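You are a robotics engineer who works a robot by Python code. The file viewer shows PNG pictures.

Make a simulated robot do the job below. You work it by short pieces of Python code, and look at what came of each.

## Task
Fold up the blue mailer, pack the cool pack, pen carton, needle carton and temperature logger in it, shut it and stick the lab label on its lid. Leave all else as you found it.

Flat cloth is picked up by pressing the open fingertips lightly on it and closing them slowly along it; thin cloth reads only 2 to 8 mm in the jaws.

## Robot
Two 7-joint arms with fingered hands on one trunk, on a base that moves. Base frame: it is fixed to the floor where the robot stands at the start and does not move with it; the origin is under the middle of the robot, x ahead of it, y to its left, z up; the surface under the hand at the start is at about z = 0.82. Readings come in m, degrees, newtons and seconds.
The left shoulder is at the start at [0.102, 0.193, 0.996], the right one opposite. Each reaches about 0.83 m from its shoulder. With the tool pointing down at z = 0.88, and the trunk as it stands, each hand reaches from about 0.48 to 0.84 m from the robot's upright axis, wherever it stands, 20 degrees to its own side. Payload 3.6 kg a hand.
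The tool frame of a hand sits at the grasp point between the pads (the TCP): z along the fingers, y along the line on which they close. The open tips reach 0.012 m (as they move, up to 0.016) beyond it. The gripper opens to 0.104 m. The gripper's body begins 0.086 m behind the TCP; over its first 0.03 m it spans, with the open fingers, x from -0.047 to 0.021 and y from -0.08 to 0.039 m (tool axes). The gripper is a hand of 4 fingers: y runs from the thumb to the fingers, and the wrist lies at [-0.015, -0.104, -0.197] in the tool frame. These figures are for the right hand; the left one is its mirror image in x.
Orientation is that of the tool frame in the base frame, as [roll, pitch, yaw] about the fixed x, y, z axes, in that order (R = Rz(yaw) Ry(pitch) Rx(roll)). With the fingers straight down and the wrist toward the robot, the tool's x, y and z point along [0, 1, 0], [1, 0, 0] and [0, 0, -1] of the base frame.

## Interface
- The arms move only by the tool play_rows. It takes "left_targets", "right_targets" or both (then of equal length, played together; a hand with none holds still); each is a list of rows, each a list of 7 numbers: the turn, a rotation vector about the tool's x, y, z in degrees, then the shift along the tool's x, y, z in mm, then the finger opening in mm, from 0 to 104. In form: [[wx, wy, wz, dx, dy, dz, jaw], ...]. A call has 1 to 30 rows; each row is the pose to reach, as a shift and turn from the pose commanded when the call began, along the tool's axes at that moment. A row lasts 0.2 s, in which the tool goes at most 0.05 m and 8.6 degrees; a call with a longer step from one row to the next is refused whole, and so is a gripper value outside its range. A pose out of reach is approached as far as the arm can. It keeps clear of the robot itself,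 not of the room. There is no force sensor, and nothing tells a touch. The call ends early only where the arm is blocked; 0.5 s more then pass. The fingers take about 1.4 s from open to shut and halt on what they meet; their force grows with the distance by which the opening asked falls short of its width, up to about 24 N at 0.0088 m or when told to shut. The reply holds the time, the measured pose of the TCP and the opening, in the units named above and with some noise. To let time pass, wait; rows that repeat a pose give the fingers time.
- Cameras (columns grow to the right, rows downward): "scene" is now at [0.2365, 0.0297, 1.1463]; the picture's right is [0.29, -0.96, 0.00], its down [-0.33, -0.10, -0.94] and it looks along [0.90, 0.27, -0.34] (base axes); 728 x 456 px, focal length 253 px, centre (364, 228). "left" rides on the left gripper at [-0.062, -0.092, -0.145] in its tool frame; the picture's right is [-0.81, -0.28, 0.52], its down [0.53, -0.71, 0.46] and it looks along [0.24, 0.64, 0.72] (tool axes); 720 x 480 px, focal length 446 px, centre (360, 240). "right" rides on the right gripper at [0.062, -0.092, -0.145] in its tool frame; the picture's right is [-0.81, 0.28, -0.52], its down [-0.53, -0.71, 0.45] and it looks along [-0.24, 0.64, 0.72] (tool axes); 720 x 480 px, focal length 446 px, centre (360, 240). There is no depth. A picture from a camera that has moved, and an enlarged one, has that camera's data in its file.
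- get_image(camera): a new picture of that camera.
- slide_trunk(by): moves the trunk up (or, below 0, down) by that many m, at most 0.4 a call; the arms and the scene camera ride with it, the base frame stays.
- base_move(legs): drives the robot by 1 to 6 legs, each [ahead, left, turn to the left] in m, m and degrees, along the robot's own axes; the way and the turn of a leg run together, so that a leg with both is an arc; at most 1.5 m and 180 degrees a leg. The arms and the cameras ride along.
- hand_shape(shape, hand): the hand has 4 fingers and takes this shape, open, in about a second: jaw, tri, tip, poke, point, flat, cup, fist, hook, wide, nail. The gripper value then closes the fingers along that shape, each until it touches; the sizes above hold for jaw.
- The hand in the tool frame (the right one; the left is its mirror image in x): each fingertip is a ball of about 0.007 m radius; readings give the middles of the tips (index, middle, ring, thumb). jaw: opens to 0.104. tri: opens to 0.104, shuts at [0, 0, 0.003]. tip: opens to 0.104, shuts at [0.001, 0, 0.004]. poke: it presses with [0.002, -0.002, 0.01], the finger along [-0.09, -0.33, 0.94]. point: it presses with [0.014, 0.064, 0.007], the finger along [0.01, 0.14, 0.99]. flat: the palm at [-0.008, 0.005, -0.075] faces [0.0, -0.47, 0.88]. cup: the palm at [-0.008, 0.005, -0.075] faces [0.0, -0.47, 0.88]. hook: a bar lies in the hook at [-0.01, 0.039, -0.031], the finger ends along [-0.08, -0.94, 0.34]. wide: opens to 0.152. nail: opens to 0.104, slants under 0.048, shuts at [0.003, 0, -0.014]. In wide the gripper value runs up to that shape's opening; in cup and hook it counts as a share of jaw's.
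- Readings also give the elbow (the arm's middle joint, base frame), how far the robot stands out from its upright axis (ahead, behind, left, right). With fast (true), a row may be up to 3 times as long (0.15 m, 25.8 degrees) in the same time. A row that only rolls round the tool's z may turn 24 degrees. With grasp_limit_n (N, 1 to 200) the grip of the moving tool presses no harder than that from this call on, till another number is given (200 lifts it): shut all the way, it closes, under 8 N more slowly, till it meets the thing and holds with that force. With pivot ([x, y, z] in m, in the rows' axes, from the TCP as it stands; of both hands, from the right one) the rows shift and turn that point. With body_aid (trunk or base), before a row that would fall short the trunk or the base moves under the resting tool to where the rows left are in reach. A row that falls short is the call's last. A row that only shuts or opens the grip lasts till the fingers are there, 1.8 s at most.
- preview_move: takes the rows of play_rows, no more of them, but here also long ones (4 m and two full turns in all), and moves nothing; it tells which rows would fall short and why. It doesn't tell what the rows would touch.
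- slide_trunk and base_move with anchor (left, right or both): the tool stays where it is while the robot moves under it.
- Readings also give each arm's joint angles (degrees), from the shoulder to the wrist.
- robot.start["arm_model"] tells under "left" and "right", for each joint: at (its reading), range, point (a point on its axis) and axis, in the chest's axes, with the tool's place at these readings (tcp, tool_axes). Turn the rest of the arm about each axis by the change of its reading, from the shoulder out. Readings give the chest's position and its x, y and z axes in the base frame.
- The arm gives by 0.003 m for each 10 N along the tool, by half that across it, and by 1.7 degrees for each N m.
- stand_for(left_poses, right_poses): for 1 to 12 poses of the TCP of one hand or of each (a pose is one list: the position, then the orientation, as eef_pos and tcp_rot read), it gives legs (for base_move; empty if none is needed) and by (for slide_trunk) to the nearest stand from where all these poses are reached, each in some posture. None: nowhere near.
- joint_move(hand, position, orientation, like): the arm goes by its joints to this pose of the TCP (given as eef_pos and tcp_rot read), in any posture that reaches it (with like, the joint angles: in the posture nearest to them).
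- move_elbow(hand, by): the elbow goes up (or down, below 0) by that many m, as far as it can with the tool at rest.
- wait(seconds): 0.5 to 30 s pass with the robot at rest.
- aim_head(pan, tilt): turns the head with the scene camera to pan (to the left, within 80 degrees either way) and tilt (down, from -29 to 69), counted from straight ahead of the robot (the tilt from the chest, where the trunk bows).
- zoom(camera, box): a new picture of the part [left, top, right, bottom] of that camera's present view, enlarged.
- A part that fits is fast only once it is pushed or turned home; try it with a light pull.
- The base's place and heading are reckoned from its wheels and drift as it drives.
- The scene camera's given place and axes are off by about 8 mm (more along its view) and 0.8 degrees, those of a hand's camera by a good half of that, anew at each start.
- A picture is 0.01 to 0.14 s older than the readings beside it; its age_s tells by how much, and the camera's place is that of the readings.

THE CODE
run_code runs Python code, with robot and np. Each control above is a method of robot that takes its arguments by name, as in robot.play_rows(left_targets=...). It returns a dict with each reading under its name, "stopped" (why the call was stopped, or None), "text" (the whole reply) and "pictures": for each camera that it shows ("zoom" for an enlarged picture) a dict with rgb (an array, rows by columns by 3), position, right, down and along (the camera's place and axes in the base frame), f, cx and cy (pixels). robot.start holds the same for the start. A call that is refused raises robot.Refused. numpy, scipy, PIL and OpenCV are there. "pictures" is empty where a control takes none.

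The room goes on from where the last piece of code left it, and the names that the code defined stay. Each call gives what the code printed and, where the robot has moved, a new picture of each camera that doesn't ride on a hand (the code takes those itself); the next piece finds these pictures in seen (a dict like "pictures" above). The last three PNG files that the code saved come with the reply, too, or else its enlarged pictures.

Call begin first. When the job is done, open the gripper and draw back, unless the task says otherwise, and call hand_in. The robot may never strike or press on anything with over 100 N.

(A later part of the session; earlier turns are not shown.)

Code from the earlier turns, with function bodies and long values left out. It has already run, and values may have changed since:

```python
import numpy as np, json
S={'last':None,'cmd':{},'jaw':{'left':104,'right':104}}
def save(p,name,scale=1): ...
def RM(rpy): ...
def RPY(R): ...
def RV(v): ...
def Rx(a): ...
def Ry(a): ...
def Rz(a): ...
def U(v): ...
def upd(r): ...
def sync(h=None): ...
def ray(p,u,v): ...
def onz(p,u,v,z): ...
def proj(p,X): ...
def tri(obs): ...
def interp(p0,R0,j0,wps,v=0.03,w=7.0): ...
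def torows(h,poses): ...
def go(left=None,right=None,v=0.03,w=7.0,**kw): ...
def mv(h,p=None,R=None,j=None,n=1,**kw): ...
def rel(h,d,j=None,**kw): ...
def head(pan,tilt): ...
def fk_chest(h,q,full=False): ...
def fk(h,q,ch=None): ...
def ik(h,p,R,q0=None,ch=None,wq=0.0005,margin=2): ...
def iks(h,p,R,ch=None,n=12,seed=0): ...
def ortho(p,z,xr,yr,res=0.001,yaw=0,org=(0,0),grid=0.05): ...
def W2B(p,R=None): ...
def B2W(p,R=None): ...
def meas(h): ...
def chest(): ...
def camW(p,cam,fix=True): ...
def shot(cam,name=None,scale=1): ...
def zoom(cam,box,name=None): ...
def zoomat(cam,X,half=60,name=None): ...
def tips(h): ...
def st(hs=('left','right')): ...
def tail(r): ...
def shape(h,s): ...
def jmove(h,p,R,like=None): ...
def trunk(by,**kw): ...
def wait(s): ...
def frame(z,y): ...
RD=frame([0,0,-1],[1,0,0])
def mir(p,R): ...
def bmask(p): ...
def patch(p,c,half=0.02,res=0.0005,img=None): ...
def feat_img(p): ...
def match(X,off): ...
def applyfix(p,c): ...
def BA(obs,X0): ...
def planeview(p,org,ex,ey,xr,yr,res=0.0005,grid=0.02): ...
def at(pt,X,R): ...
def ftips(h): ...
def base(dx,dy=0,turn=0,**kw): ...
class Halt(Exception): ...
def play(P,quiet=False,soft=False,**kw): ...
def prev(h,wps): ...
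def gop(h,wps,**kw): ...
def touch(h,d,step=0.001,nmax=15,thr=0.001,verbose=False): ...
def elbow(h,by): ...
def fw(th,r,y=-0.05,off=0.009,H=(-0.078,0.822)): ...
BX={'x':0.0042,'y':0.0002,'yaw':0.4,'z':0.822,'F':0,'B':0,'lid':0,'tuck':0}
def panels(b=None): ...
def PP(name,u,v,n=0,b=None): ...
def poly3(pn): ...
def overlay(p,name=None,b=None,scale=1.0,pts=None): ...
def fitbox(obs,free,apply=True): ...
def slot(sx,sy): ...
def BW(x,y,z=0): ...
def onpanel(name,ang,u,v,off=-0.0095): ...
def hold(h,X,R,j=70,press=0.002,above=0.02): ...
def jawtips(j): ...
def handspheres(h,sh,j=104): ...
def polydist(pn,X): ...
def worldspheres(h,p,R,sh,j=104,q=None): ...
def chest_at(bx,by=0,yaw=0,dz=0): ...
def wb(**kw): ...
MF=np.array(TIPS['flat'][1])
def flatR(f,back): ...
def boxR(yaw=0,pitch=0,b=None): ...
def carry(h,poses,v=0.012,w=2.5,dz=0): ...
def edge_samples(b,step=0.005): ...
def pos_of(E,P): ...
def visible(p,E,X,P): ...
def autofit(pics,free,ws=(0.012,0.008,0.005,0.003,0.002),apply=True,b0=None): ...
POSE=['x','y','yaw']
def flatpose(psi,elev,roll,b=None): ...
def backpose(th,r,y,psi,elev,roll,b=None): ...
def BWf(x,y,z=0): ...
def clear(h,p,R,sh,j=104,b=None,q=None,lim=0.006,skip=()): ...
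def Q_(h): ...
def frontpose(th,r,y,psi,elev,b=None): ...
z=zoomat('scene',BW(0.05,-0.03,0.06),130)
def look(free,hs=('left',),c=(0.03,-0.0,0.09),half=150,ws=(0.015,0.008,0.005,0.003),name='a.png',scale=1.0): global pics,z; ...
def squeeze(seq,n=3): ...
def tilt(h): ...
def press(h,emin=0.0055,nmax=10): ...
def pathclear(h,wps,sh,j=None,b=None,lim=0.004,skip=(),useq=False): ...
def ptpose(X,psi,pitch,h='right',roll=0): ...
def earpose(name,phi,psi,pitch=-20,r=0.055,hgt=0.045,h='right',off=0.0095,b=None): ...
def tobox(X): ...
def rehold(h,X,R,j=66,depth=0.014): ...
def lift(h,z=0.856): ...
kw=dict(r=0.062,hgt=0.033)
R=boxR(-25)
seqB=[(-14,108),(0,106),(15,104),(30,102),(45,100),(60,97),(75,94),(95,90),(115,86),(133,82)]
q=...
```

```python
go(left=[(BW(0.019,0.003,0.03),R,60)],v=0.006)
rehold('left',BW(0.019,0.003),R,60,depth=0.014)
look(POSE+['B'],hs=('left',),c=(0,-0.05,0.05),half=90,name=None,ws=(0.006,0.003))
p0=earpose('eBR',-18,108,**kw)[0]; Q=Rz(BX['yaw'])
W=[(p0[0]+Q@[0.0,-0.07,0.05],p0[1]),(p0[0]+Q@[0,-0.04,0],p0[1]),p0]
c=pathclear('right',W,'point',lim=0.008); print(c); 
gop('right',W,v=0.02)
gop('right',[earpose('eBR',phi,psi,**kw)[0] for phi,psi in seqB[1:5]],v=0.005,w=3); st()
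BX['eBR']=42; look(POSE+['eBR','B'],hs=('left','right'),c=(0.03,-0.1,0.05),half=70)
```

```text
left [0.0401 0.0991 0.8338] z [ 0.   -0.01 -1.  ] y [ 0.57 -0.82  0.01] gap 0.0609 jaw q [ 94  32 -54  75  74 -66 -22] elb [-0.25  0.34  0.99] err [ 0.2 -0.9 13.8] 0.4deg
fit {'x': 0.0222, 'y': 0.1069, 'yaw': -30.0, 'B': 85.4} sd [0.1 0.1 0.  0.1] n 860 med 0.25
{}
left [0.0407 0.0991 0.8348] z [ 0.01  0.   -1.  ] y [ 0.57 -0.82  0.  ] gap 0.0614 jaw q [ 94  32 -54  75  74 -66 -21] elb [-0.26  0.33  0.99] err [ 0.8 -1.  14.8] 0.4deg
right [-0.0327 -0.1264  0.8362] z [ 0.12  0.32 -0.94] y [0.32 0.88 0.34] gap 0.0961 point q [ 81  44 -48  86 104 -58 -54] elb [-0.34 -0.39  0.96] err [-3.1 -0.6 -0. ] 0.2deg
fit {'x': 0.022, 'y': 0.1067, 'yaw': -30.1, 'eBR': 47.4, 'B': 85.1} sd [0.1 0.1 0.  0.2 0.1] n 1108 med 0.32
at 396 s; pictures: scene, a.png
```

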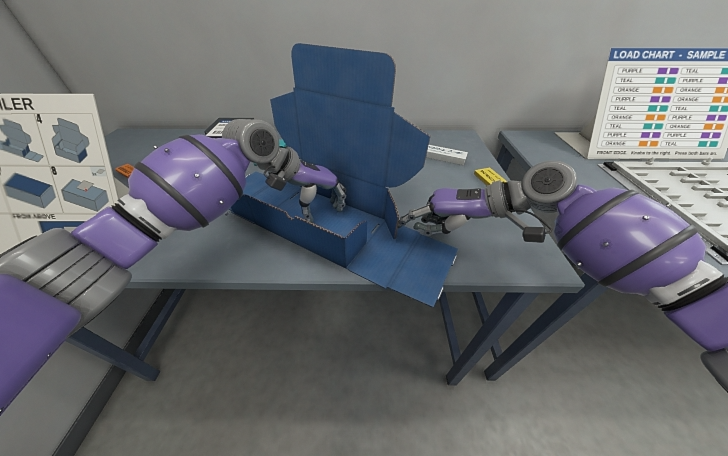

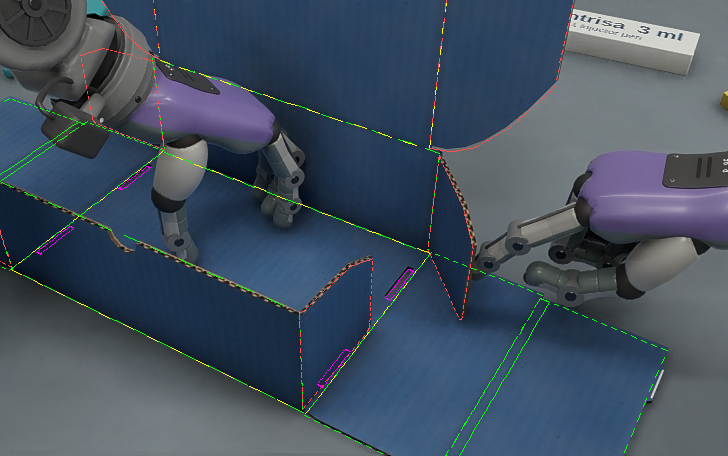

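```python
gop('right',[earpose('eBR',phi,psi,**kw)[0] for phi,psi in ((60,97),(75,94),(95,90),(115,86),(134,82))],v=0.005,w=3); st('right')
BX['eBR']=133; look(['eBR','B'],hs=('left','right'),c=(0.03,-0.08,0.05),half=70,name=None)
go(right=[earpose('eBR',phi,psi,**kw)[0] for phi,psi in ((115,86),(95,90),(75,94),(62,96))],v=0.006,w=3); wait(0.5)
gop('right',[ptpose(BW(0.02,-0.22,0.05),92,-20),ptpose(BW(-0.02,-0.33,0.12),90,-20)],v=0.02)
BX['eBR']=90; look(POSE+['eBR','eFR','B','F'],hs=('left','right'),c=(0,-0.1,0.05),half=70); overlay(pics[2],'b.png')
```

```text
right [-0.0198 -0.0392  0.8391] z [ 0.21  0.27 -0.94] y [0.58 0.74 0.35] gap 0.0 point q [ 82  39 -56  99  68 -43  -8] elb [-0.32 -0.37  0.95] err [-2.8 -0.3  1.5] 0.3deg
fit {'eBR': 131.9, 'B': 83.9} sd [0.2 0.1] n 1110 med 0.34
fit {'x': 0.0218, 'y': 0.1073, 'yaw': -30.0, 'eBR': 87.7, 'eFR': 88.6, 'B': 83.8, 'F': 93.0} sd [0.1 0.1 0.  0.2 0.2 0.  0.1] n 1360 med 0.46
at 408 s; pictures: scene, a.png, b.png
```

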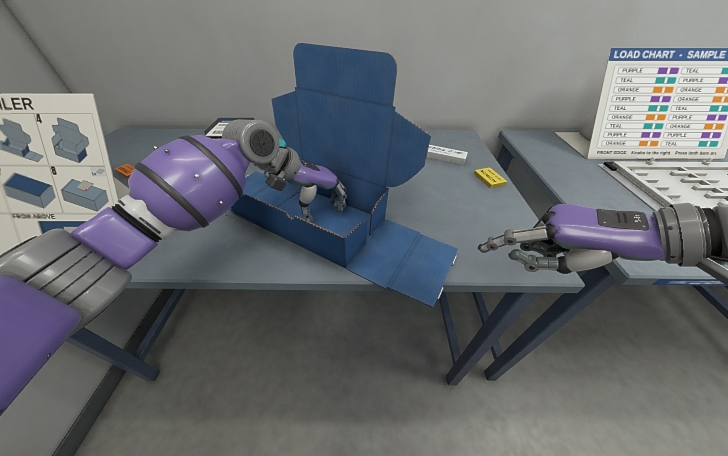

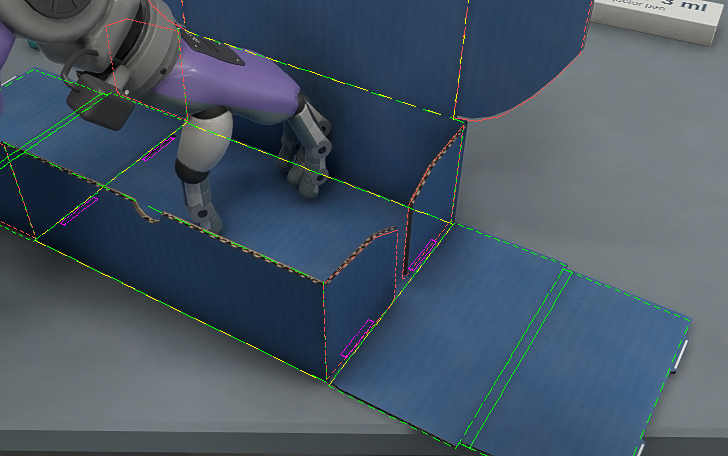

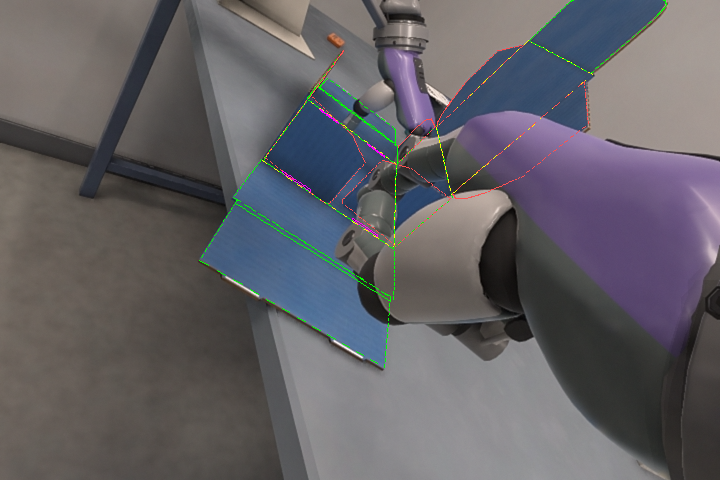

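```python
def sideb(s,Sang,tot,b=None):
    b=dict(b or BX); b['S'+s]=Sang; b['T'+s]=tot/2; b['I'+s]=tot/2; return b
def sidepose(s,Sang,tot,d,x0,psi,pitch=None,j=None,hth=None,gap=0.0,off=0.0085,b=None):
    """s: side; fingers on inner panel at d; either (pitch,j) or thumb height hth on the side wall"""
    g=1 if s=='R' else -1; b=sideb(s,Sang,tot,b)
    Xf=PP('I'+s,d,g*x0,-off,b)
    if hth is not None:
        Xt=PP('S'+s,hth,g*x0,-0.0088-gap,b); v=(Xf-Xt)@Rz(b['yaw']); L=np.hypot(v[1],v[2])
        pitch=-np.degrees(np.arctan2(v[2],g*v[1])); j=float(np.clip((L-0.014)*1000,0,104))
    R=Rz(b['yaw']+g*psi)@Ry(pitch)@RD
    pt=np.array([-0.003*g,j/2000+0.007,0.004])
    return (at(pt,Xf,R),R,j),b,pitch
SEQ=[dict(Sang=6,tot=3,d=0.062,x0=-0.055,psi=45,pitch=-52,j=0),
dict(Sang=12,tot=6,d=0.06,x0=-0.045,psi=55,pitch=-54,j=0),
dict(Sang=22,tot=11,d=0.058,x0=-0.03,psi=70,pitch=-58,j=0),
dict(Sang=35,tot=16,d=0.056,x0=-0.015,psi=85,pitch=-62,j=0),
dict(Sang=50,tot=21,d=0.055,x0=-0.01,psi=90,pitch=-62,j=10),
dict(Sang=70,tot=25,d=0.055,x0=-0.01,psi=90,pitch=-60,j=30),
dict(Sang=88,tot=28,d=0.055,x0=-0.01,psi=90,pitch=-55,j=55),
dict(Sang=90,tot=45,d=0.055,x0=-0.01,psi=90,hth=0.068,gap=0.008),
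dict(Sang=90,tot=70,d=0.055,x0=-0.01,psi=90,hth=0.066,gap=0.004),
dict(Sang=90,tot=90,d=0.055,x0=-0.01,psi=90,hth=0.064,gap=0.0),
dict(Sang=90,tot=110,d=0.055,x0=-0.01,psi=90,hth=0.06),
dict(Sang=90,tot=130,d=0.055,x0=-0.01,psi=90,hth=0.052),
dict(Sang=90,tot=150,d=0.053,x0=-0.01,psi=90,hth=0.044),
dict(Sang=90,tot=165,d=0.052,x0=-0.01,psi=90,hth=0.039),
dict(Sang=90,tot=180,d=0.05,x0=-0.01,psi=90,hth=0.036)]
q=np.array([50,30,-55,125,-10,-60,50.])
for a in SEQ:
    (p_,R_,j),b,pit=sidepose('R',**a); q,ep,er=ik('right',p_,R_,q)
    print(a['Sang'],a['tot'],'pitch %.0f j %.0f'%(pit,j),p_.round(3),q.round(),round(ep,1),clear('right',p_,R_,'jaw',j,b=b,lim=0.004))
```

```text
6 3 pitch -52 j 0 [-0.172 -0.104  0.83 ] [ 27.  52. -48. 136. -62. -45.  90.] 0.0 {'IR:indextip': -9, 'IR:middletip': -7, 'IR:middle': -5, 'IR:ringtip': -5, 'IR:index': -3, 'IR:ring': -1, 'IR:thumb': 2}
12 6 pitch -54 j 0 [-0.161 -0.107  0.848] [ 29.  59. -43. 135. -64. -33. 101.] 0.0 {'IR:indextip': -9, 'IR:middle': -7, 'IR:middletip': -6, 'IR:ringtip': -5, 'IR:ring': -5, 'IR:index': -4}
22 11 pitch -58 j 0 [-0.142 -0.106  0.877] [ 43.  67. -49. 128. -95. -21. 145.] 0.0 {'IR:middle': -10, 'IR:index': -9, 'IR:ring': -7, 'IR:indextip': -7, 'IR:middletip': -4, 'IR:ringtip': -2}
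35 16 pitch -62 j 0 [-0.117 -0.097  0.909] [ 132.   59. -145.  118.  -99.  -53.  170.] 3.7 {'IR:middle': -7, 'IR:index': -7, 'IR:ring': -3, 'IR:indextip': -3, 'IR:middletip': -2, 'IR:ringtip': 0}
50 21 pitch -62 j 10 [-0.098 -0.074  0.933] [ 136.   53. -145.  118.  -94.  -52.  170.] 8.5 {'IR:middletip': -1, 'IR:indextip': -1, 'IR:middle': 0, 'IR:ringtip': 1, 'IR:index': 2, 'IR:ring': 3}
70 25 pitch -60 j 30 [-0.075 -0.035  0.947] [ 132.   51. -133.  115.  -90.  -42.  170.] 5.9 {'IR:middletip': -1, 'IR:indextip': 0, 'IR:ringtip': 3}
88 28 pitch -55 j 55 [-0.055 -0.     0.94 ] [ 122.   49. -116.  111.  -90.  -26.  170.] 3.3 {'IR:middletip': -1, 'IR:indextip': 0, 'IR:ringtip': 3}
90 45 pitch -52 j 72 [-0.048  0.012  0.926] [ 119.   46. -113.  108.  -90.  -23.  170.] 2.4 {'IR:middletip': -1, 'IR:indextip': 0, 'IR:ringtip': 4}
90 70 pitch -38 j 69 [-0.042  0.022  0.917] [ 129.   41. -117.  106.  -81.   -8.  170.] 0.0 {'IR:middletip': -1, 'IR:indextip': -1, 'IR:ringtip': 4}
90 90 pitch -26 j 62 [-0.039  0.027  0.907] [ 141.   33. -128.  103.  -69.   -4.  170.] 0.0 {'IR:middletip': -1, 'IR:indextip': -1, 'SR:thumbtip': 0, 'eFR:thumbtip': 0, 'SR:thumb': 3, 'IR:ringtip': 4}
90 110 pitch -15 j 57 [-0.039  0.028  0.895] [ 145.   25. -131.   99.  -62.    7.  170.] 0.0 {'IR:middletip': -1, 'IR:indextip': 0, 'SR:thumbtip': 0, 'eFR:thumbtip': 0, 'SR:thumb': 1, 'eFR:thumb': 2, 'TR:thumb': 2, 'IR:ringtip': 3}
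90 130 pitch -6 j 49 [-0.04   0.026  0.881] [ 146.   21. -132.   95.  -59.   15.  170.] 0.0 {'IR:middletip': -1, 'SR:thumb': -1, 'SR:thumbtip': -1, 'IR:indextip': -1, 'eFR:thumbtip': 0, 'eFR:thumb': 0, 'TR:thumb': 1, 'IR:ringtip': 3}
90 150 pitch -1 j 35 [-0.043  0.02   0.871] [ 146.   18. -133.   93.  -57.   19.  170.] 0.0 {'SR:thumb': -1, 'IR:middletip': -1, 'SR:thumbtip': -1, 'eFR:thumb': -1, 'IR:indextip': -1, 'eFR:thumbtip': 0, 'TR:thumb': 2, 'IR:ringtip': 2}
90 165 pitch 2 j 23 [-0.046  0.015  0.864] [ 146.   17. -133.   92.  -57.   22.  170.] 0.0 {'SR:thumbtip': -1, 'SR:thumb': -1, 'IR:middletip': -1, 'IR:indextip': -1, 'eFR:thumbtip': 0, 'eFR:thumb': 0, 'IR:ringtip': 2, 'TR:thumb': 2}
90 180 pitch 2 j 10 [-0.05   0.01   0.861] [ 147.   17. -134.   93.  -57.   21.  170.] 0.0 {'SR:thumbtip': -1, 'IR:middletip': -1, 'IR:indextip': 0, 'eFR:thumbtip': 0, 'SR:thumb': 0, 'eFR:thumb': 1, 'IR:ringtip': 1}
at 408 s; pictures: none, as the robot has not moved
```

```python
lift('left'); go(left=[(BW(-0.002,0.035,0.03),boxR(-45),70)],v=0.01)
rehold('left',BW(-0.002,0.035),boxR(-45),70,depth=0.015)
rel('right',[-0.02,-0.03,0.02]); shape('right','jaw'); mv('right',j=0,grasp_limit_n=3)
look(POSE+['eBR','eFR','B','F'],hs=('left',),c=(0,-0.1,0.05),half=90,name=None,ws=(0.008,0.005,0.003))
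print(PP('IR',0.0805,-0.076))
Re=Rz(12)@Ry(-58)@RD; ptf=np.array([-0.003,0.007,0.004])
W=[(at(ptf,[-0.215,-0.17,0.91],Rz(30)@Ry(-45)@RD),Rz(30)@Ry(-45)@RD),(at(ptf,[-0.22,-0.115,0.85],Re),Re),(at(ptf,[-0.215,-0.103,0.797],Re),Re),(at(ptf,[-0.168,-0.098,0.797],Re),Re)]
print(pathclear('right',W,'jaw',lim=0.006,skip=('table',))); print(prev('right',W))
```

```text
left [0.0371 0.1387 0.8344] z [ 0.01 -0.   -1.  ] y [ 0.26 -0.96  0.01] gap 0.0708 jaw q [ 95  31 -50  62  87 -76 -53] elb [-0.25  0.33  0.99] err [-0.5  0.1 15.4] 0.6deg
right jaw [[0.0061, 0.0591, 0.0018], [-0.0107, 0.0491, 0.0042], [-0.0265, 0.0487, 0.0036], [0.0007, -0.0551, 0.0031]] 0.092 
fit {'x': 0.0218, 'y': 0.1068, 'yaw': -30.0, 'eBR': 87.9, 'eFR': 88.8, 'B': 84.0, 'F': 92.5} sd [0.1 0.1 0.  0.2 0.2 0.1 0.1] n 936 med 0.36
[-0.1916 -0.1113  0.822 ]
{'IR:middle': (-10, 23), 'IR:index': (-9, 24), 'IR:ring': (-5, 24), 'IR:ringtip': (5, 24)}
[14 rows] right hand would fall short: row 5, 6, 7, 8, 9, 10, 11, 12, 13 (row 5: joint 4, 5 at its end (1 is at the shoulder); short by 0.014 m and 6.0 degrees; another posture of the arm reaches the last pose; with body_aid the robot looks for a place from which the rows are in reach)
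at 418 s; pictures: scene, 661_zoom.png
```

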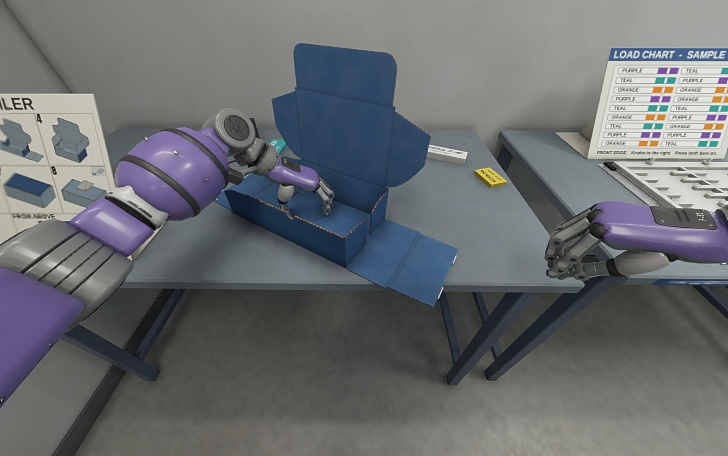

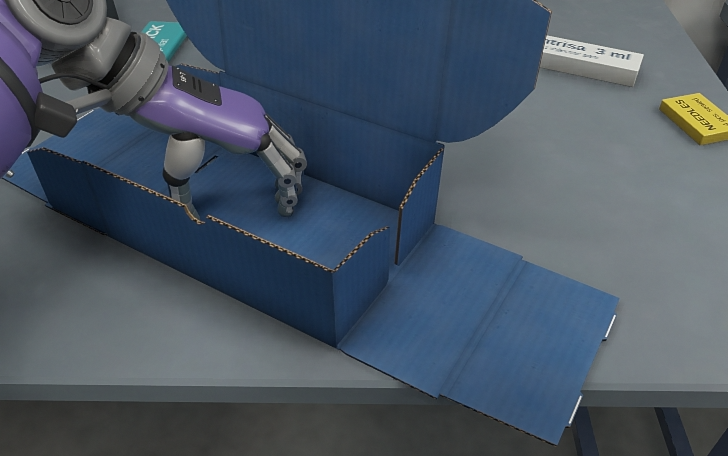

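```python
shape('right','flat'); mv('right',j=104,grasp_limit_n=200)
def sideflat(s,Sang,tot,d,x0,psi,elev,b=None):
    g=1 if s=='R' else -1; b=sideb(s,Sang,tot,b); R=flatpose(g*psi,elev,0,b)
    return (at(MF*[g,1,1],PP('I'+s,d,g*x0,-0.0095,b),R),R),b
Re=flatR(Rz(18)@Ry(14)@[1,0,0],[0,0,1])
W=[(at(MF,[-0.17,-0.17,0.91],Rz(25)@Re),Rz(25)@Re),(at(MF,[-0.215,-0.125,0.86],Re),Re),(at(MF,[-0.215,-0.115,0.802],Re),Re),(at(MF,[-0.161,-0.097,0.802],Re),Re)]
print(pathclear('right',W,'flat',lim=0.006)); print(prev('right',W))
SEQ1=[(8,3,0.06,-0.05,50,-14),(16,7,0.058,-0.042,58,-14),(26,12,0.056,-0.03,70,-12),(40,17,0.055,-0.015,82,-10),(55,21,0.055,-0.005,90,-10),(72,25,0.055,0,90,-12),(88,28,0.055,0,90,-14),(90,45,0.055,0,90,-18),(90,65,0.055,0,90,-24),(90,85,0.055,0,90,-32),(90,105,0.055,0,90,-42)]
q=np.array([30,31,-58,125,-45,-65,69.])
for a in SEQ1:
    (p_,R_),b=sideflat('R',*a); q,ep,er=ik('right',p_,R_,q)
    print(a[:2],q.round(),round(ep,1),fk('right',q)[2][3].round(2),clear('right',p_,R_,'flat',b=b,lim=0.004,q=q))
```

```text
right flat [[0.0122, 0.0931, -0.0216], [-0.0106, 0.1016, -0.0155], [-0.0317, 0.0922, -0.0184], [0.0467, 0.0526, -0.046]] 0.096 
{'IR:middle': (-1, 29), 'table:middletip': (2, 29), 'IR:ring': (4, 29)}
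[12 rows] right hand would fall short: row 6, 7, 8, 9, 10, 11, 12 (row 6: joint 4 at its end (1 is at the shoulder); short by 0.029 m and 6.0 degrees; another posture of the arm reaches the last pose; with body_aid the robot looks for a place from which the rows are in reach)
(8, 3) [ 68.  70. -96. 142. -39. -55.  94.] 11.8 [-0.46 -0.47  1.  ] {'IR:middle': -5, 'IR:indextip': -3, 'IR:index': -3, 'IR:middletip': -1}
(16, 7) [  85.   78. -104.  142.  -33.  -39.   95.] 10.9 [-0.47 -0.49  1.04] {'IR:index': -5, 'IR:indextip': -2, 'IR:middle': -1, 'IR:middletip': 0}
(26, 12) [  95.   83. -103.  139.  -20.  -20.   84.] 0.0 [-0.48 -0.49  1.07] {'IR:middletip': 1, 'IR:indextip': 2, 'IR:index': 3}
(40, 17) [ 90.  80. -85. 129.  93.  -7. -25.] 0.0 [-0.47 -0.49  1.07] {'IR:middletip': 0}
(55, 21) [ 88.  73. -72. 120. 117. -21. -47.] 0.0 [-0.44 -0.48  1.05] {'IR:middletip': 0}
(72, 25) [ 97.  65. -75. 118. 100. -25. -26.] 0.0 [-0.39 -0.46  1.05] {'IR:middletip': 1}
(88, 28) [101.  57. -77. 115.  89. -28. -13.] 0.0 [-0.35 -0.44  1.04] {'IR:middletip': 0}
(90, 45) [104.  53. -78. 112.  84. -33.  -7.] 0.0 [-0.33 -0.42  1.04] {'IR:middletip': 0}
(90, 65) [107.  48. -80. 110.  83. -40.  -3.] 0.0 [-0.31 -0.41  1.05] {'IR:middletip': 1}
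(90, 85) [111.  44. -82. 106.  83. -48.  -0.] 0.0 [-0.29 -0.39  1.06] {'IR:middletip': 0, 'IR:ringtip': 4}
(90, 105) [116.  38. -84. 102.  85. -58.   1.] 0.0 [-0.27 -0.36  1.08] {'IR:middletip': 1, 'IR:ringtip': 2, 'IR:indextip': 3}
at 420 s; pictures: scene
```

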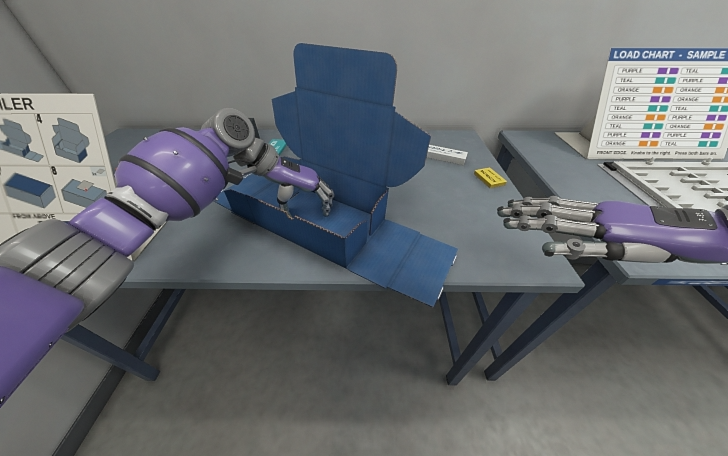

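```python
lift('left'); base(-0.05,0.005,-11,anchor='left'); head(10,45); st()
look(POSE+['B'],hs=('left',),c=(0,-0.1,0.05),half=90,name=None,ws=(0.008,0.005,0.003))
Re=flatR(Rz(22)@Ry(16)@[1,0,0],[0,0,1])
W=[(at(MF,[-0.19,-0.17,0.9],Rz(20)@Re),Rz(20)@Re),(at(MF,[-0.21,-0.125,0.86],Re),Re),(at(MF,[-0.21,-0.115,0.801],Re),Re),(at(MF,[-0.162,-0.097,0.801],Re),Re)]
print(pathclear('right',W,'flat',lim=0.006)); print(prev('right',W))
W1=[sideflat('R',*a)[0] for a in SEQ1]
print(prev('right',W+W1))
```

```text
base at [-0.6459  0.022 ] -13.0  None
head [9.9, 44.9] 
left [0.0375 0.141  0.856 ] z [-0.01  0.   -1.  ] y [ 0.26 -0.97 -0.  ] gap 0.0726 jaw q [ 98  40 -46  57  89 -79 -55] elb [-0.25  0.32  1.02] err [-0.5 -0.2  0.4] 0.2deg
right [-0.3051 -0.3183  0.94  ] z [ 0.23  0.26 -0.94] y [0.62 0.71 0.34] gap 0.096 flat q [ 63 101 -40 122 146 -39 -67] elb [-0.68 -0.48  1.15] err [-0.5 -0.1  0.1] 0.0deg
fit {'x': 0.022, 'y': 0.1068, 'yaw': -30.0, 'B': 84.2} sd [0.1 0.1 0.  0.1] n 979 med 0.30
{'IR:middle': (-1, 30), 'table:middletip': (4, 30), 'IR:ring': (4, 30), 'table:ringtip': (6, 30)}
[12 rows] right hand would fall short: row 8 (row 8: joint 4 at its end (1 is at the shoulder); short by 0.013 m and 3.0 degrees; another posture of the arm reaches the last pose; with body_aid the robot looks for a place from which the rows are in reach)
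[22 rows] right hand would fall short: row 5 (row 5: joint 4 at its end (1 is at the shoulder); short by 0.012 m and 3.0 degrees; another posture of the arm reaches the last pose; with body_aid the robot looks for a place from which the rows are in reach)
at 424 s; pictures: scene, 673_zoom.png
```

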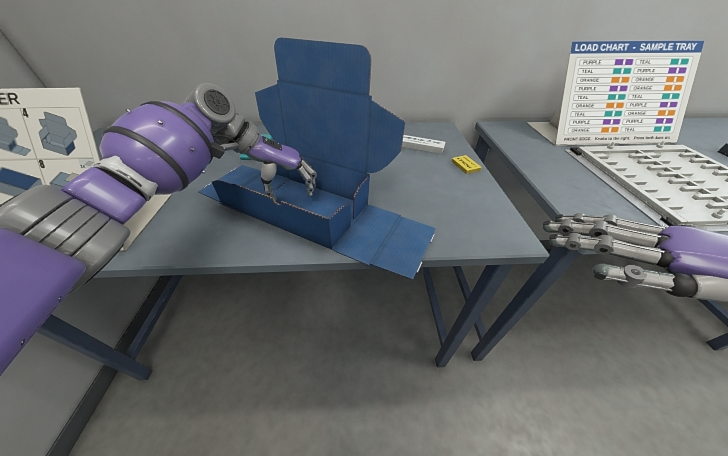

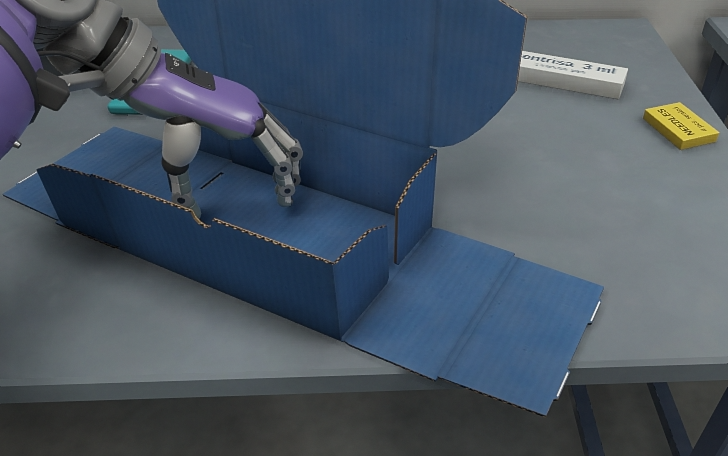

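```python
go(left=[(BW(-0.002,0.035,0.03),boxR(-45),70)],v=0.01); rehold('left',BW(-0.002,0.035),boxR(-45),70,depth=0.015)
gop('right',[(at(MF,[-0.15,-0.18,0.9],Rz(15)@Re),Rz(15)@Re)]); st('right')
elbow('right',-0.15); st('right')
W=[(at(MF,[-0.18,-0.165,0.85],Re),Re),(at(MF,[-0.182,-0.16,0.798],Re),Re),(at(MF,[-0.163,-0.098,0.798],Re),Re)]
print(pathclear('right',W,'flat',lim=0.006)); print(prev('right',W)); print(prev('right',W+W1))
```

```text
left [0.0376 0.1349 0.8337] z [ 0.01 -0.01 -1.  ] y [ 0.26 -0.96  0.01] gap 0.0685 jaw q [ 95  39 -46  56  89 -76 -57] elb [-0.25  0.31  1.  ] err [-0.2 -3.3 14.7] 0.8deg
right [-0.2305 -0.2255  0.8406] z [ 0.32  0.25 -0.91] y [0.73 0.55 0.41] gap 0.096 flat q [ 56  72 -42 126  73 -26  -7] elb [-0.61 -0.48  1.01] err [-2.5 -0.7  2. ] 0.3deg
elbow [-0.62 -0.37  0.86] 
right [-0.2301 -0.2257  0.8402] z [ 0.32  0.24 -0.91] y [0.73 0.55 0.41] gap 0.096 flat q [ 34  36   0 126  69 -64 -26] elb [-0.62 -0.37  0.86] err [-2.  -0.9  1.6] 0.3deg
{'IR:middle': (2, 17), 'table:middletip': (4, 17), 'table:ringtip': (6, 17)}
[8 rows] every row is in reach
[28 rows] every row is in reach
at 430 s; pictures: scene
```

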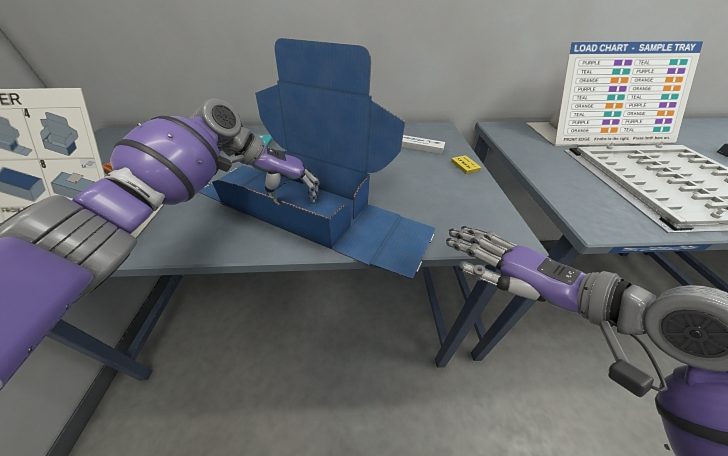

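```python
go(right=W,v=0.012); st('right')
go(right=[(at(MF,[-0.163,-0.098,0.83],Re),Re)],v=0.005)
go(right=W1[:5],v=0.007,w=3); st()
BX.update(sideb('R',55,20)); look(POSE+['SR','IR'],hs=('left',),c=(0,-0.12,0.07),half=85,ws=(0.02,0.012,0.008,0.005,0.003))
```

```text
right [-0.2517 -0.1212  0.7405] z [ 0.38  0.15 -0.91] y [0.85 0.34 0.41] gap 0.096 flat q [ 16  12 -14 130  25 -52 -19] elb [-0.68 -0.23  0.8 ] err [-1.7 -0.2  3.9] 0.2deg
left [0.0371 0.1358 0.8346] z [ 0.01 -0.   -1.  ] y [ 0.27 -0.96  0.01] gap 0.0726 jaw q [ 95  39 -46  56  88 -76 -57] elb [-0.25  0.31  1.01] err [-0.6 -2.3 15.6] 0.9deg
right [-0.1347 -0.1278  0.8795] z [ 0.25  0.43 -0.87] y [0.43 0.75 0.5 ] gap 0.096 flat q [ 64  25 -20 101  82 -70 -42] elb [-0.47 -0.34  0.87] err [-2.7 -0.5  1.3] 0.4deg
fit {'x': 0.0221, 'y': 0.1071, 'yaw': -30.2, 'SR': 57.3, 'IR': 3.4} sd [0.1 0.1 0.  0.1 0.1] n 884 med 0.16
at 442 s; pictures: scene, a.png
```

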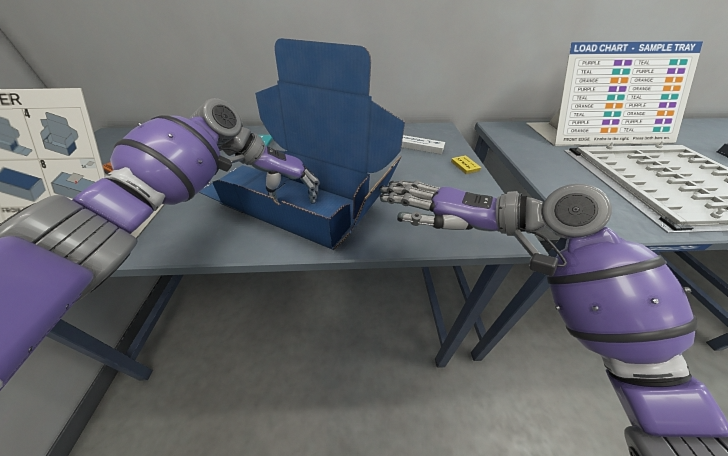

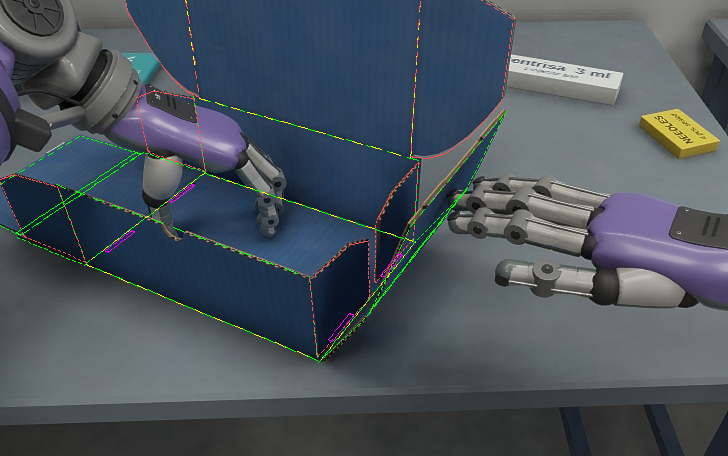

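```python
go(right=W1[5:8],v=0.006,w=3); st('right')
def lookside(s,Sang,tot,hs=('left',),extra=(),**kw):
    BX.update(sideb(s,Sang,tot)); g=1 if s=='R' else -1
    kw.setdefault('half',75); kw.setdefault('ws',(0.015,0.008,0.005,0.003))
    look(POSE+['S'+s,'I'+s,'F','B']+list(extra),hs=hs,c=(0,-0.1*g,0.07),**kw)
    print('total',round(BX['T'+s]+BX['I'+s],1))
lookside('R',90,42,extra=['eFR','eBR']); overlay(pics[1],'b.png')
```

```text
right [-0.0788 -0.0445  0.9027] z [ 0.19  0.32 -0.93] y [0.46 0.8  0.37] gap 0.096 flat q [ 79  13 -32  90  69 -72 -31] elb [-0.39 -0.29  0.91] err [-1.  -0.9  2.3] 0.3deg
fit {'x': 0.0217, 'y': 0.1055, 'yaw': -30.2, 'SR': 89.3, 'IR': 19.9, 'F': 92.7, 'B': 85.0, 'eFR': 90.8, 'eBR': 82.2} sd [0.1 0.1 0.  0.1 0.3 0.1 0.1 0.5 0.5] n 752 med 0.27
total 40.9
at 446 s; pictures: scene, a.png, b.png
```

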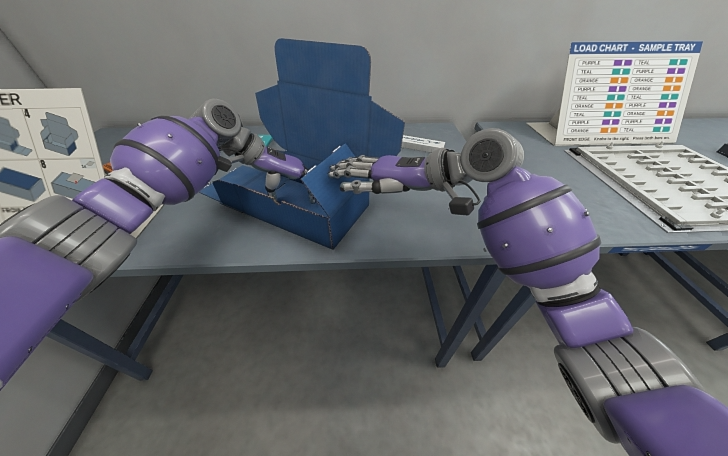

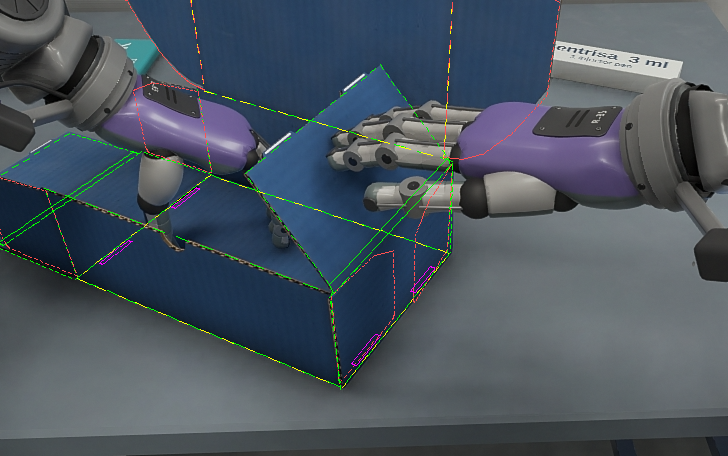

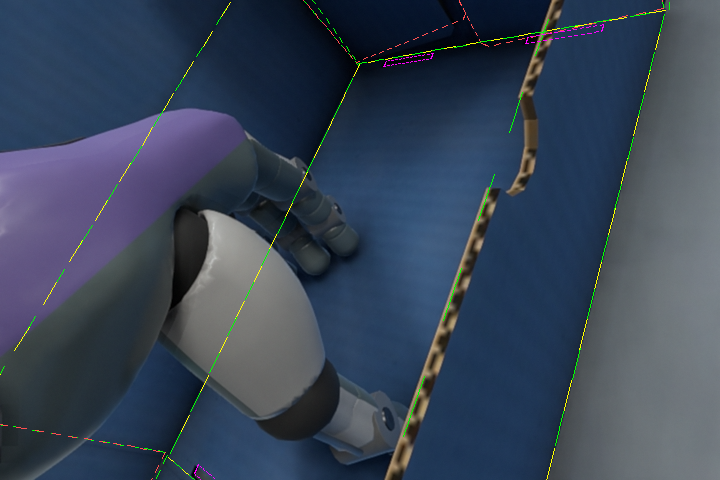

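```python
go(right=W1[8:10],v=0.006,w=3); st('right')
lookside('R',90,82,name='b.png')
Wb=[sideflat('R',*a)[0] for a in ((88,65,0.055,0,90,-24),(84,48,0.055,0,90,-18),(72,38,0.055,0,90,-14),(58,28,0.055,0,90,-12),(45,20,0.055,0,90,-12))]
go(right=Wb,v=0.008,w=3); wait(0.5)
lookside('R',56,28,ws=(0.025,0.015,0.008,0.005,0.003),half=85)
```

```text
right [-0.074  -0.0323  0.8954] z [ 0.08  0.12 -0.99] y [0.5  0.86 0.15] gap 0.096 flat q [ 89  10 -42  83  65 -78 -24] elb [-0.36 -0.28  0.95] err [-2.3  0.6  3.8] 0.7deg
fit {'x': 0.0218, 'y': 0.1052, 'yaw': -30.1, 'SR': 91.0, 'IR': 35.5, 'F': 92.7, 'B': 85.1} sd [0.1 0.1 0.  0.1 0.1 0.1 0.2] n 744 med 0.34
total 76.5
fit {'x': 0.0224, 'y': 0.1069, 'yaw': -30.2, 'SR': 60.4, 'IR': -0.9, 'F': 91.8, 'B': 84.4} sd [0.1 0.1 0.  0.1 0.2 0.1 0.1] n 799 med 0.19
total 13.1
at 453 s; pictures: scene, b.png, a.png
```

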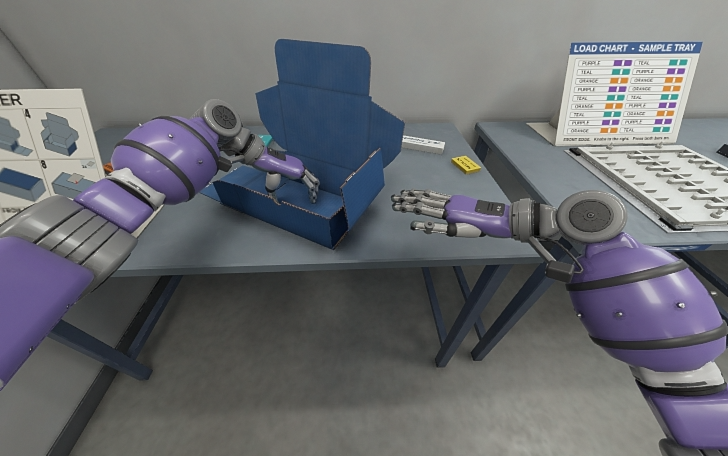

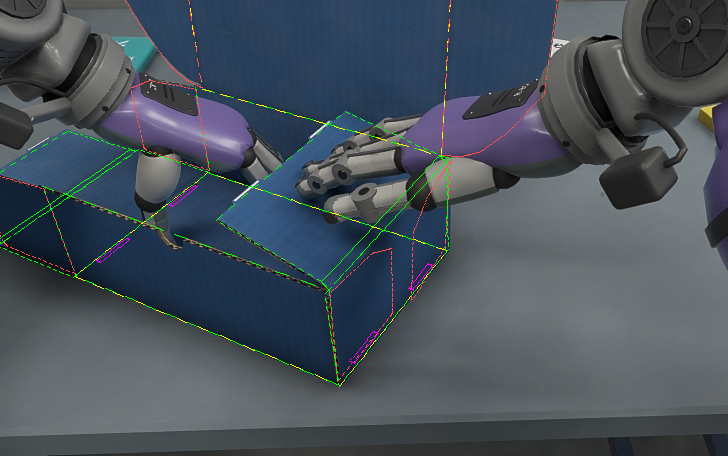

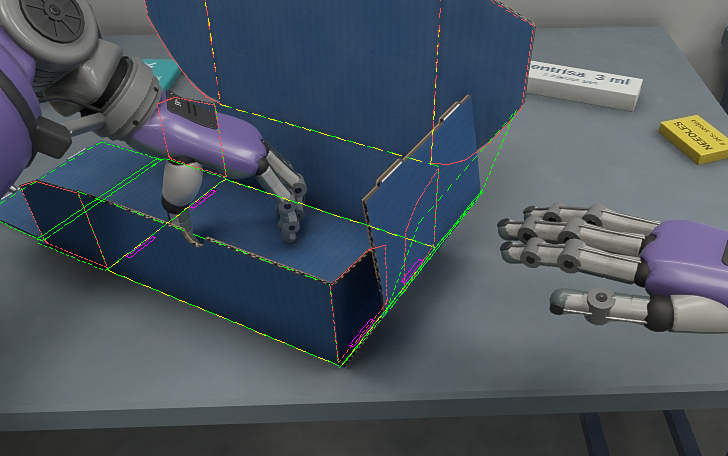

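```python
BX.update(TR=22,IR=22)
fitbox([(z,('IR',0.0805,-0.076),(364,202)),(z,('IR',0.0805,0.076),(471,97)),(z,('SR',0.085,0.083),(483,191))],['SR','IR'])
tot=BX['TR']+BX['IR']; BX.update(TR=tot/2,IR=tot/2)
lift('left'); R=boxR(-35)
go(left=[(BW(-0.018,0.035,0.03),R,62)],v=0.01); rehold('left',BW(-0.018,0.035),R,62,depth=0.014)
X=BW(-0.04,0.035); X[2]=0.82; go(left=[(X,R,62)],v=0.004)
rel('right',Rz(BX['yaw'])@[0,-0.04,0.04]); shape('right','jaw'); mv('right',j=60)
lookside('R',BX['SR'],tot,ws=(0.01,0.005,0.003),half=85); print(tobox(tips('left'))); st()
```

```text
{'SR': 60.6, 'IR': 16.6} res [0.8 1.1 1.5]
left [0.0242 0.144  0.8349] z [ 0.02 -0.01 -1.  ] y [ 0.42 -0.91  0.01] gap 0.0604 jaw q [ 89  45 -44  70  85 -71 -42] elb [-0.28  0.35  0.99] err [-0.3 -2.1 14.9] 1.0deg
right jaw [[0.0062, 0.0614, 0.001], [-0.0109, 0.063, 0.0038], [-0.028, 0.0625, -0.0011], [0.0107, -0.0523, 0.0037]] 0.1 
fit {'x': 0.0158, 'y': 0.1111, 'yaw': -28.9, 'SR': 60.7, 'IR': 18.8, 'F': 91.1, 'B': 84.5} sd [0.1 0.1 0.  0.1 0.2 0.1 0.1] n 789 med 0.35
total 38.1
[[-0.0049  0.0077  0.0074]
 [ 0.0065  0.0219  0.01  ]
 [ 0.0181  0.0339  0.0106]
 [-0.0632  0.0574  0.0084]]
left [0.0059 0.1554 0.8337] z [ 0.01  0.   -1.  ] y [ 0.43 -0.9   0.  ] gap 0.0611 jaw q [ 87  50 -45  76  86 -70 -39] elb [-0.29  0.37  1.  ] err [ 0.5 -1.8 13.7] 0.7deg
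right [-0.1639 -0.1866  0.9076] z [ 0.23  0.4  -0.88] y [0.45 0.76 0.47] gap 0.0584 jaw q [ 64  35 -16 104  91 -73 -41] elb [-0.49 -0.39  0.9 ] err [-3.5  0.1  1.8] 0.3deg
at 463 s; pictures: scene, a.png
```

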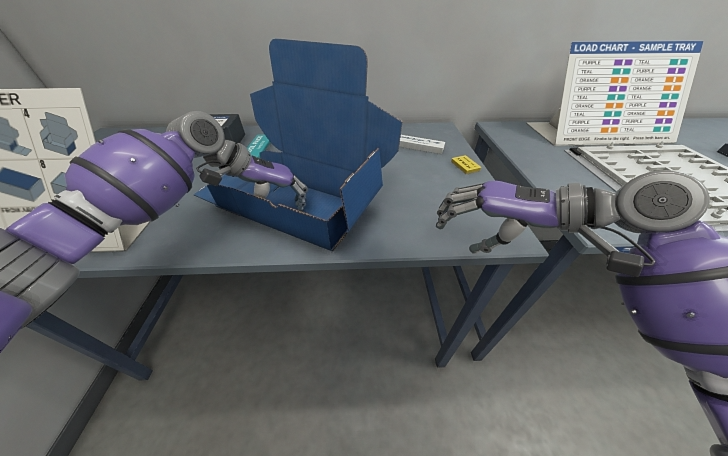

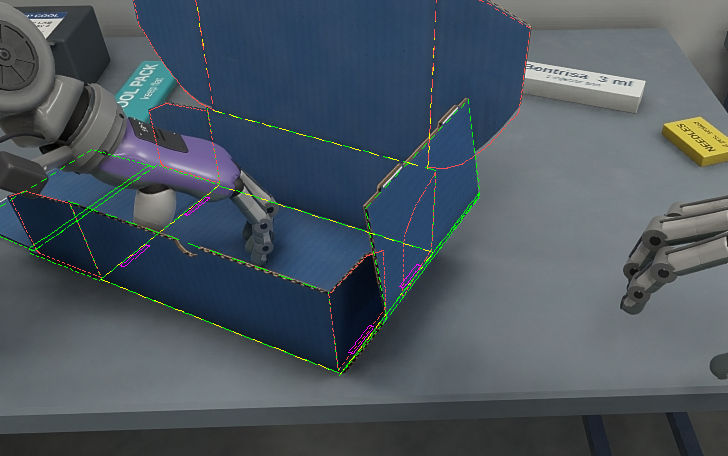

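```python
rel('left',Rz(BX['yaw'])@[-0.006,0,0],v=0.003)
lookside('R',BX['SR'],38,ws=(0.008,0.005,0.003),half=85,name=None)
def goq(h,wps,v=0.005,w=2.5,check=True,**kw):
    if check:
        t=prev(h,wps)
        if 'every row is in reach' not in t: raise Halt('preview: '+t)
    P=interp(*S['cmd'][h],S['jaw'][h],wps,v,w); jl=S['jaw'][h]; out=[]
    for i,(p_,R_,j) in enumerate(P):
        if abs(j-jl)>=3.2: jl=j
        out.append((p_,R_,jl))
    return play({h:out},**kw)
def SP(s,Sang,tot,**a):
    a.setdefault('d',0.055); a.setdefault('x0',-0.005); a.setdefault('psi',90); return sidepose(s,Sang,tot,**a)[0]
W2=[SP('R',52,33,pitch=-36,j=60),SP('R',62,38,pitch=-36,j=60),SP('R',76,42,pitch=-36,j=60),SP('R',89,48,pitch=-38,j=64),SP('R',90,68,hth=0.068,gap=0.007),SP('R',90,88,hth=0.065,gap=0.001)]
W3=[SP('R',90,100,hth=0.063),SP('R',90,115,hth=0.058),SP('R',90,130,hth=0.052)]
W4=[SP('R',90,150,d=0.053,hth=0.044),SP('R',90,165,d=0.052,hth=0.039),SP('R',90,180,d=0.05,hth=0.036)]
print([round(w_[2]) for w_ in W2+W3+W4]); print(prev('right',W2+W3+W4))
print(pathclear('right',W2[:1],'jaw',lim=0.004))
goq('right',W2[:1],v=0.015,w=4); goq('right',W2[1:]); st('right')
lookside('R',90,84); print(tobox(tips('right')))
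```

```text
fit {'x': 0.0159, 'y': 0.1115, 'yaw': -28.7, 'SR': 60.7, 'IR': 19.1, 'F': 88.2, 'B': 84.4} sd [0.1 0.1 0.  0.1 0.2 0.1 0.1] n 783 med 0.22
total 38.1
[60, 60, 60, 64, 70, 63, 60, 55, 49, 35, 23, 10]
[21 rows] every row is in reach
{}
right [-0.0433  0.0252  0.9123] z [ 0.22  0.4  -0.89] y [0.43 0.78 0.46] gap 0.0582 jaw q [ 87   8 -43  78  75 -58 -33] elb [-0.36 -0.26  0.94] err [-3.9 -1.9  4.2] 0.4deg
fit {'x': 0.0154, 'y': 0.1101, 'yaw': -28.5, 'SR': 91.5, 'IR': 39.4, 'F': 87.5, 'B': 84.9} sd [0.1 0.1 0.  0.1 0.1 0.1 0.2] n 697 med 0.28
total 81.4
[[-0.0165 -0.0693  0.1033]
 [-0.0004 -0.0682  0.1039]
 [ 0.017  -0.0682  0.108 ]
 [-0.011  -0.1337  0.0707]]
at 473 s; pictures: scene, a.png
```

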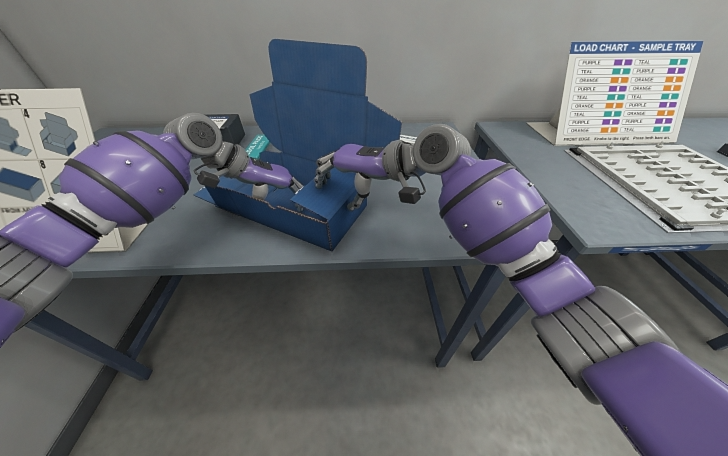

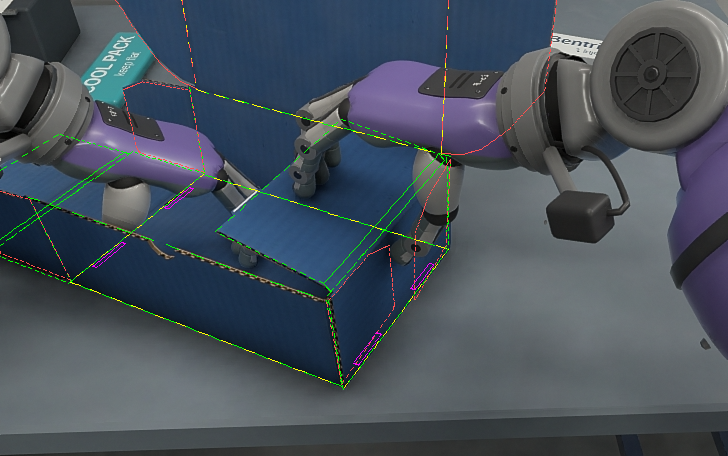

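```python
W3=[SP('R',90,100,hth=0.063),SP('R',90,115,hth=0.058),SP('R',90,132,hth=0.052)]
goq('right',W3); st('right')
lookside('R',90,125); print(tobox(tips('right'))); overlay(pics[1],'b.png')
```

```text
right [-0.0423  0.0248  0.8841] z [ 0.04  0.08 -1.  ] y [0.48 0.88 0.09] gap 0.0447 jaw q [ 98   1 -52  65  68 -71 -26] elb [-0.32 -0.23  0.99] err [-2.   0.5  3.5] 0.4deg
fit {'x': 0.0151, 'y': 0.1093, 'yaw': -28.4, 'SR': 89.9, 'IR': 62.3, 'F': 87.1, 'B': 86.3} sd [0.1 0.1 0.  0.2 0.3 0.1 0.2] n 657 med 0.25
total 124.8
[[-0.0162 -0.0721  0.061 ]
 [ 0.0003 -0.0707  0.0613]
 [ 0.0163 -0.0761  0.0652]
 [-0.01   -0.13    0.0564]]
at 476 s; pictures: scene, a.png, b.png
```

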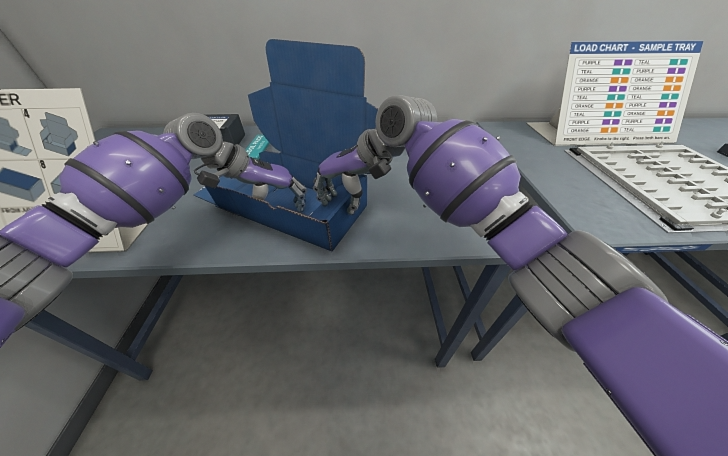

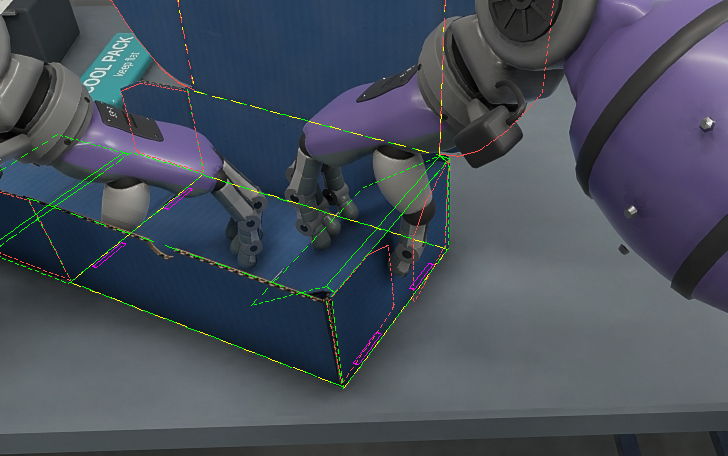

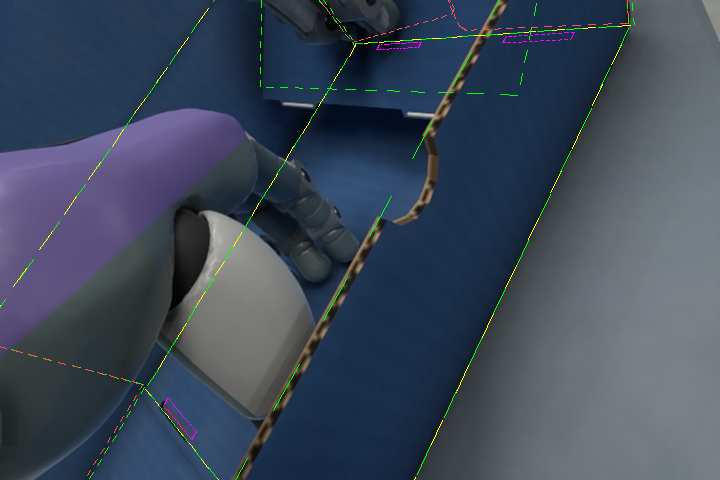

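```python
W4=[SP('R',90,150,d=0.053,hth=0.044),SP('R',90,166,d=0.052,hth=0.039)]
goq('right',W4,v=0.003); wait(0.5); st('right')
lookside('R',90,162); print(tobox(tips('right')))
zz=zoom('left',[230,0,590,160],'b.png')
```

```text
right [-0.0494  0.0129  0.8664] z [-0.02 -0.04 -1.  ] y [ 0.48  0.88 -0.04] gap 0.0236 jaw q [100   0 -55  62  67 -75 -25] elb [-0.32 -0.22  1.  ] err [-3.3  0.1  2.2] 0.2deg
fit {'x': 0.0151, 'y': 0.1093, 'yaw': -28.4, 'SR': 90.0, 'IR': 72.2, 'F': 87.1, 'B': 86.7} sd [0.1 0.1 0.  0.1 0.5 0.1 0.2] n 647 med 0.18
total 153.2
[[-0.017  -0.0968  0.0389]
 [ 0.0002 -0.0957  0.0397]
 [ 0.0157 -0.0965  0.0437]
 [-0.012  -0.1301  0.0427]]
at 479 s; pictures: scene, a.png, b.png
```

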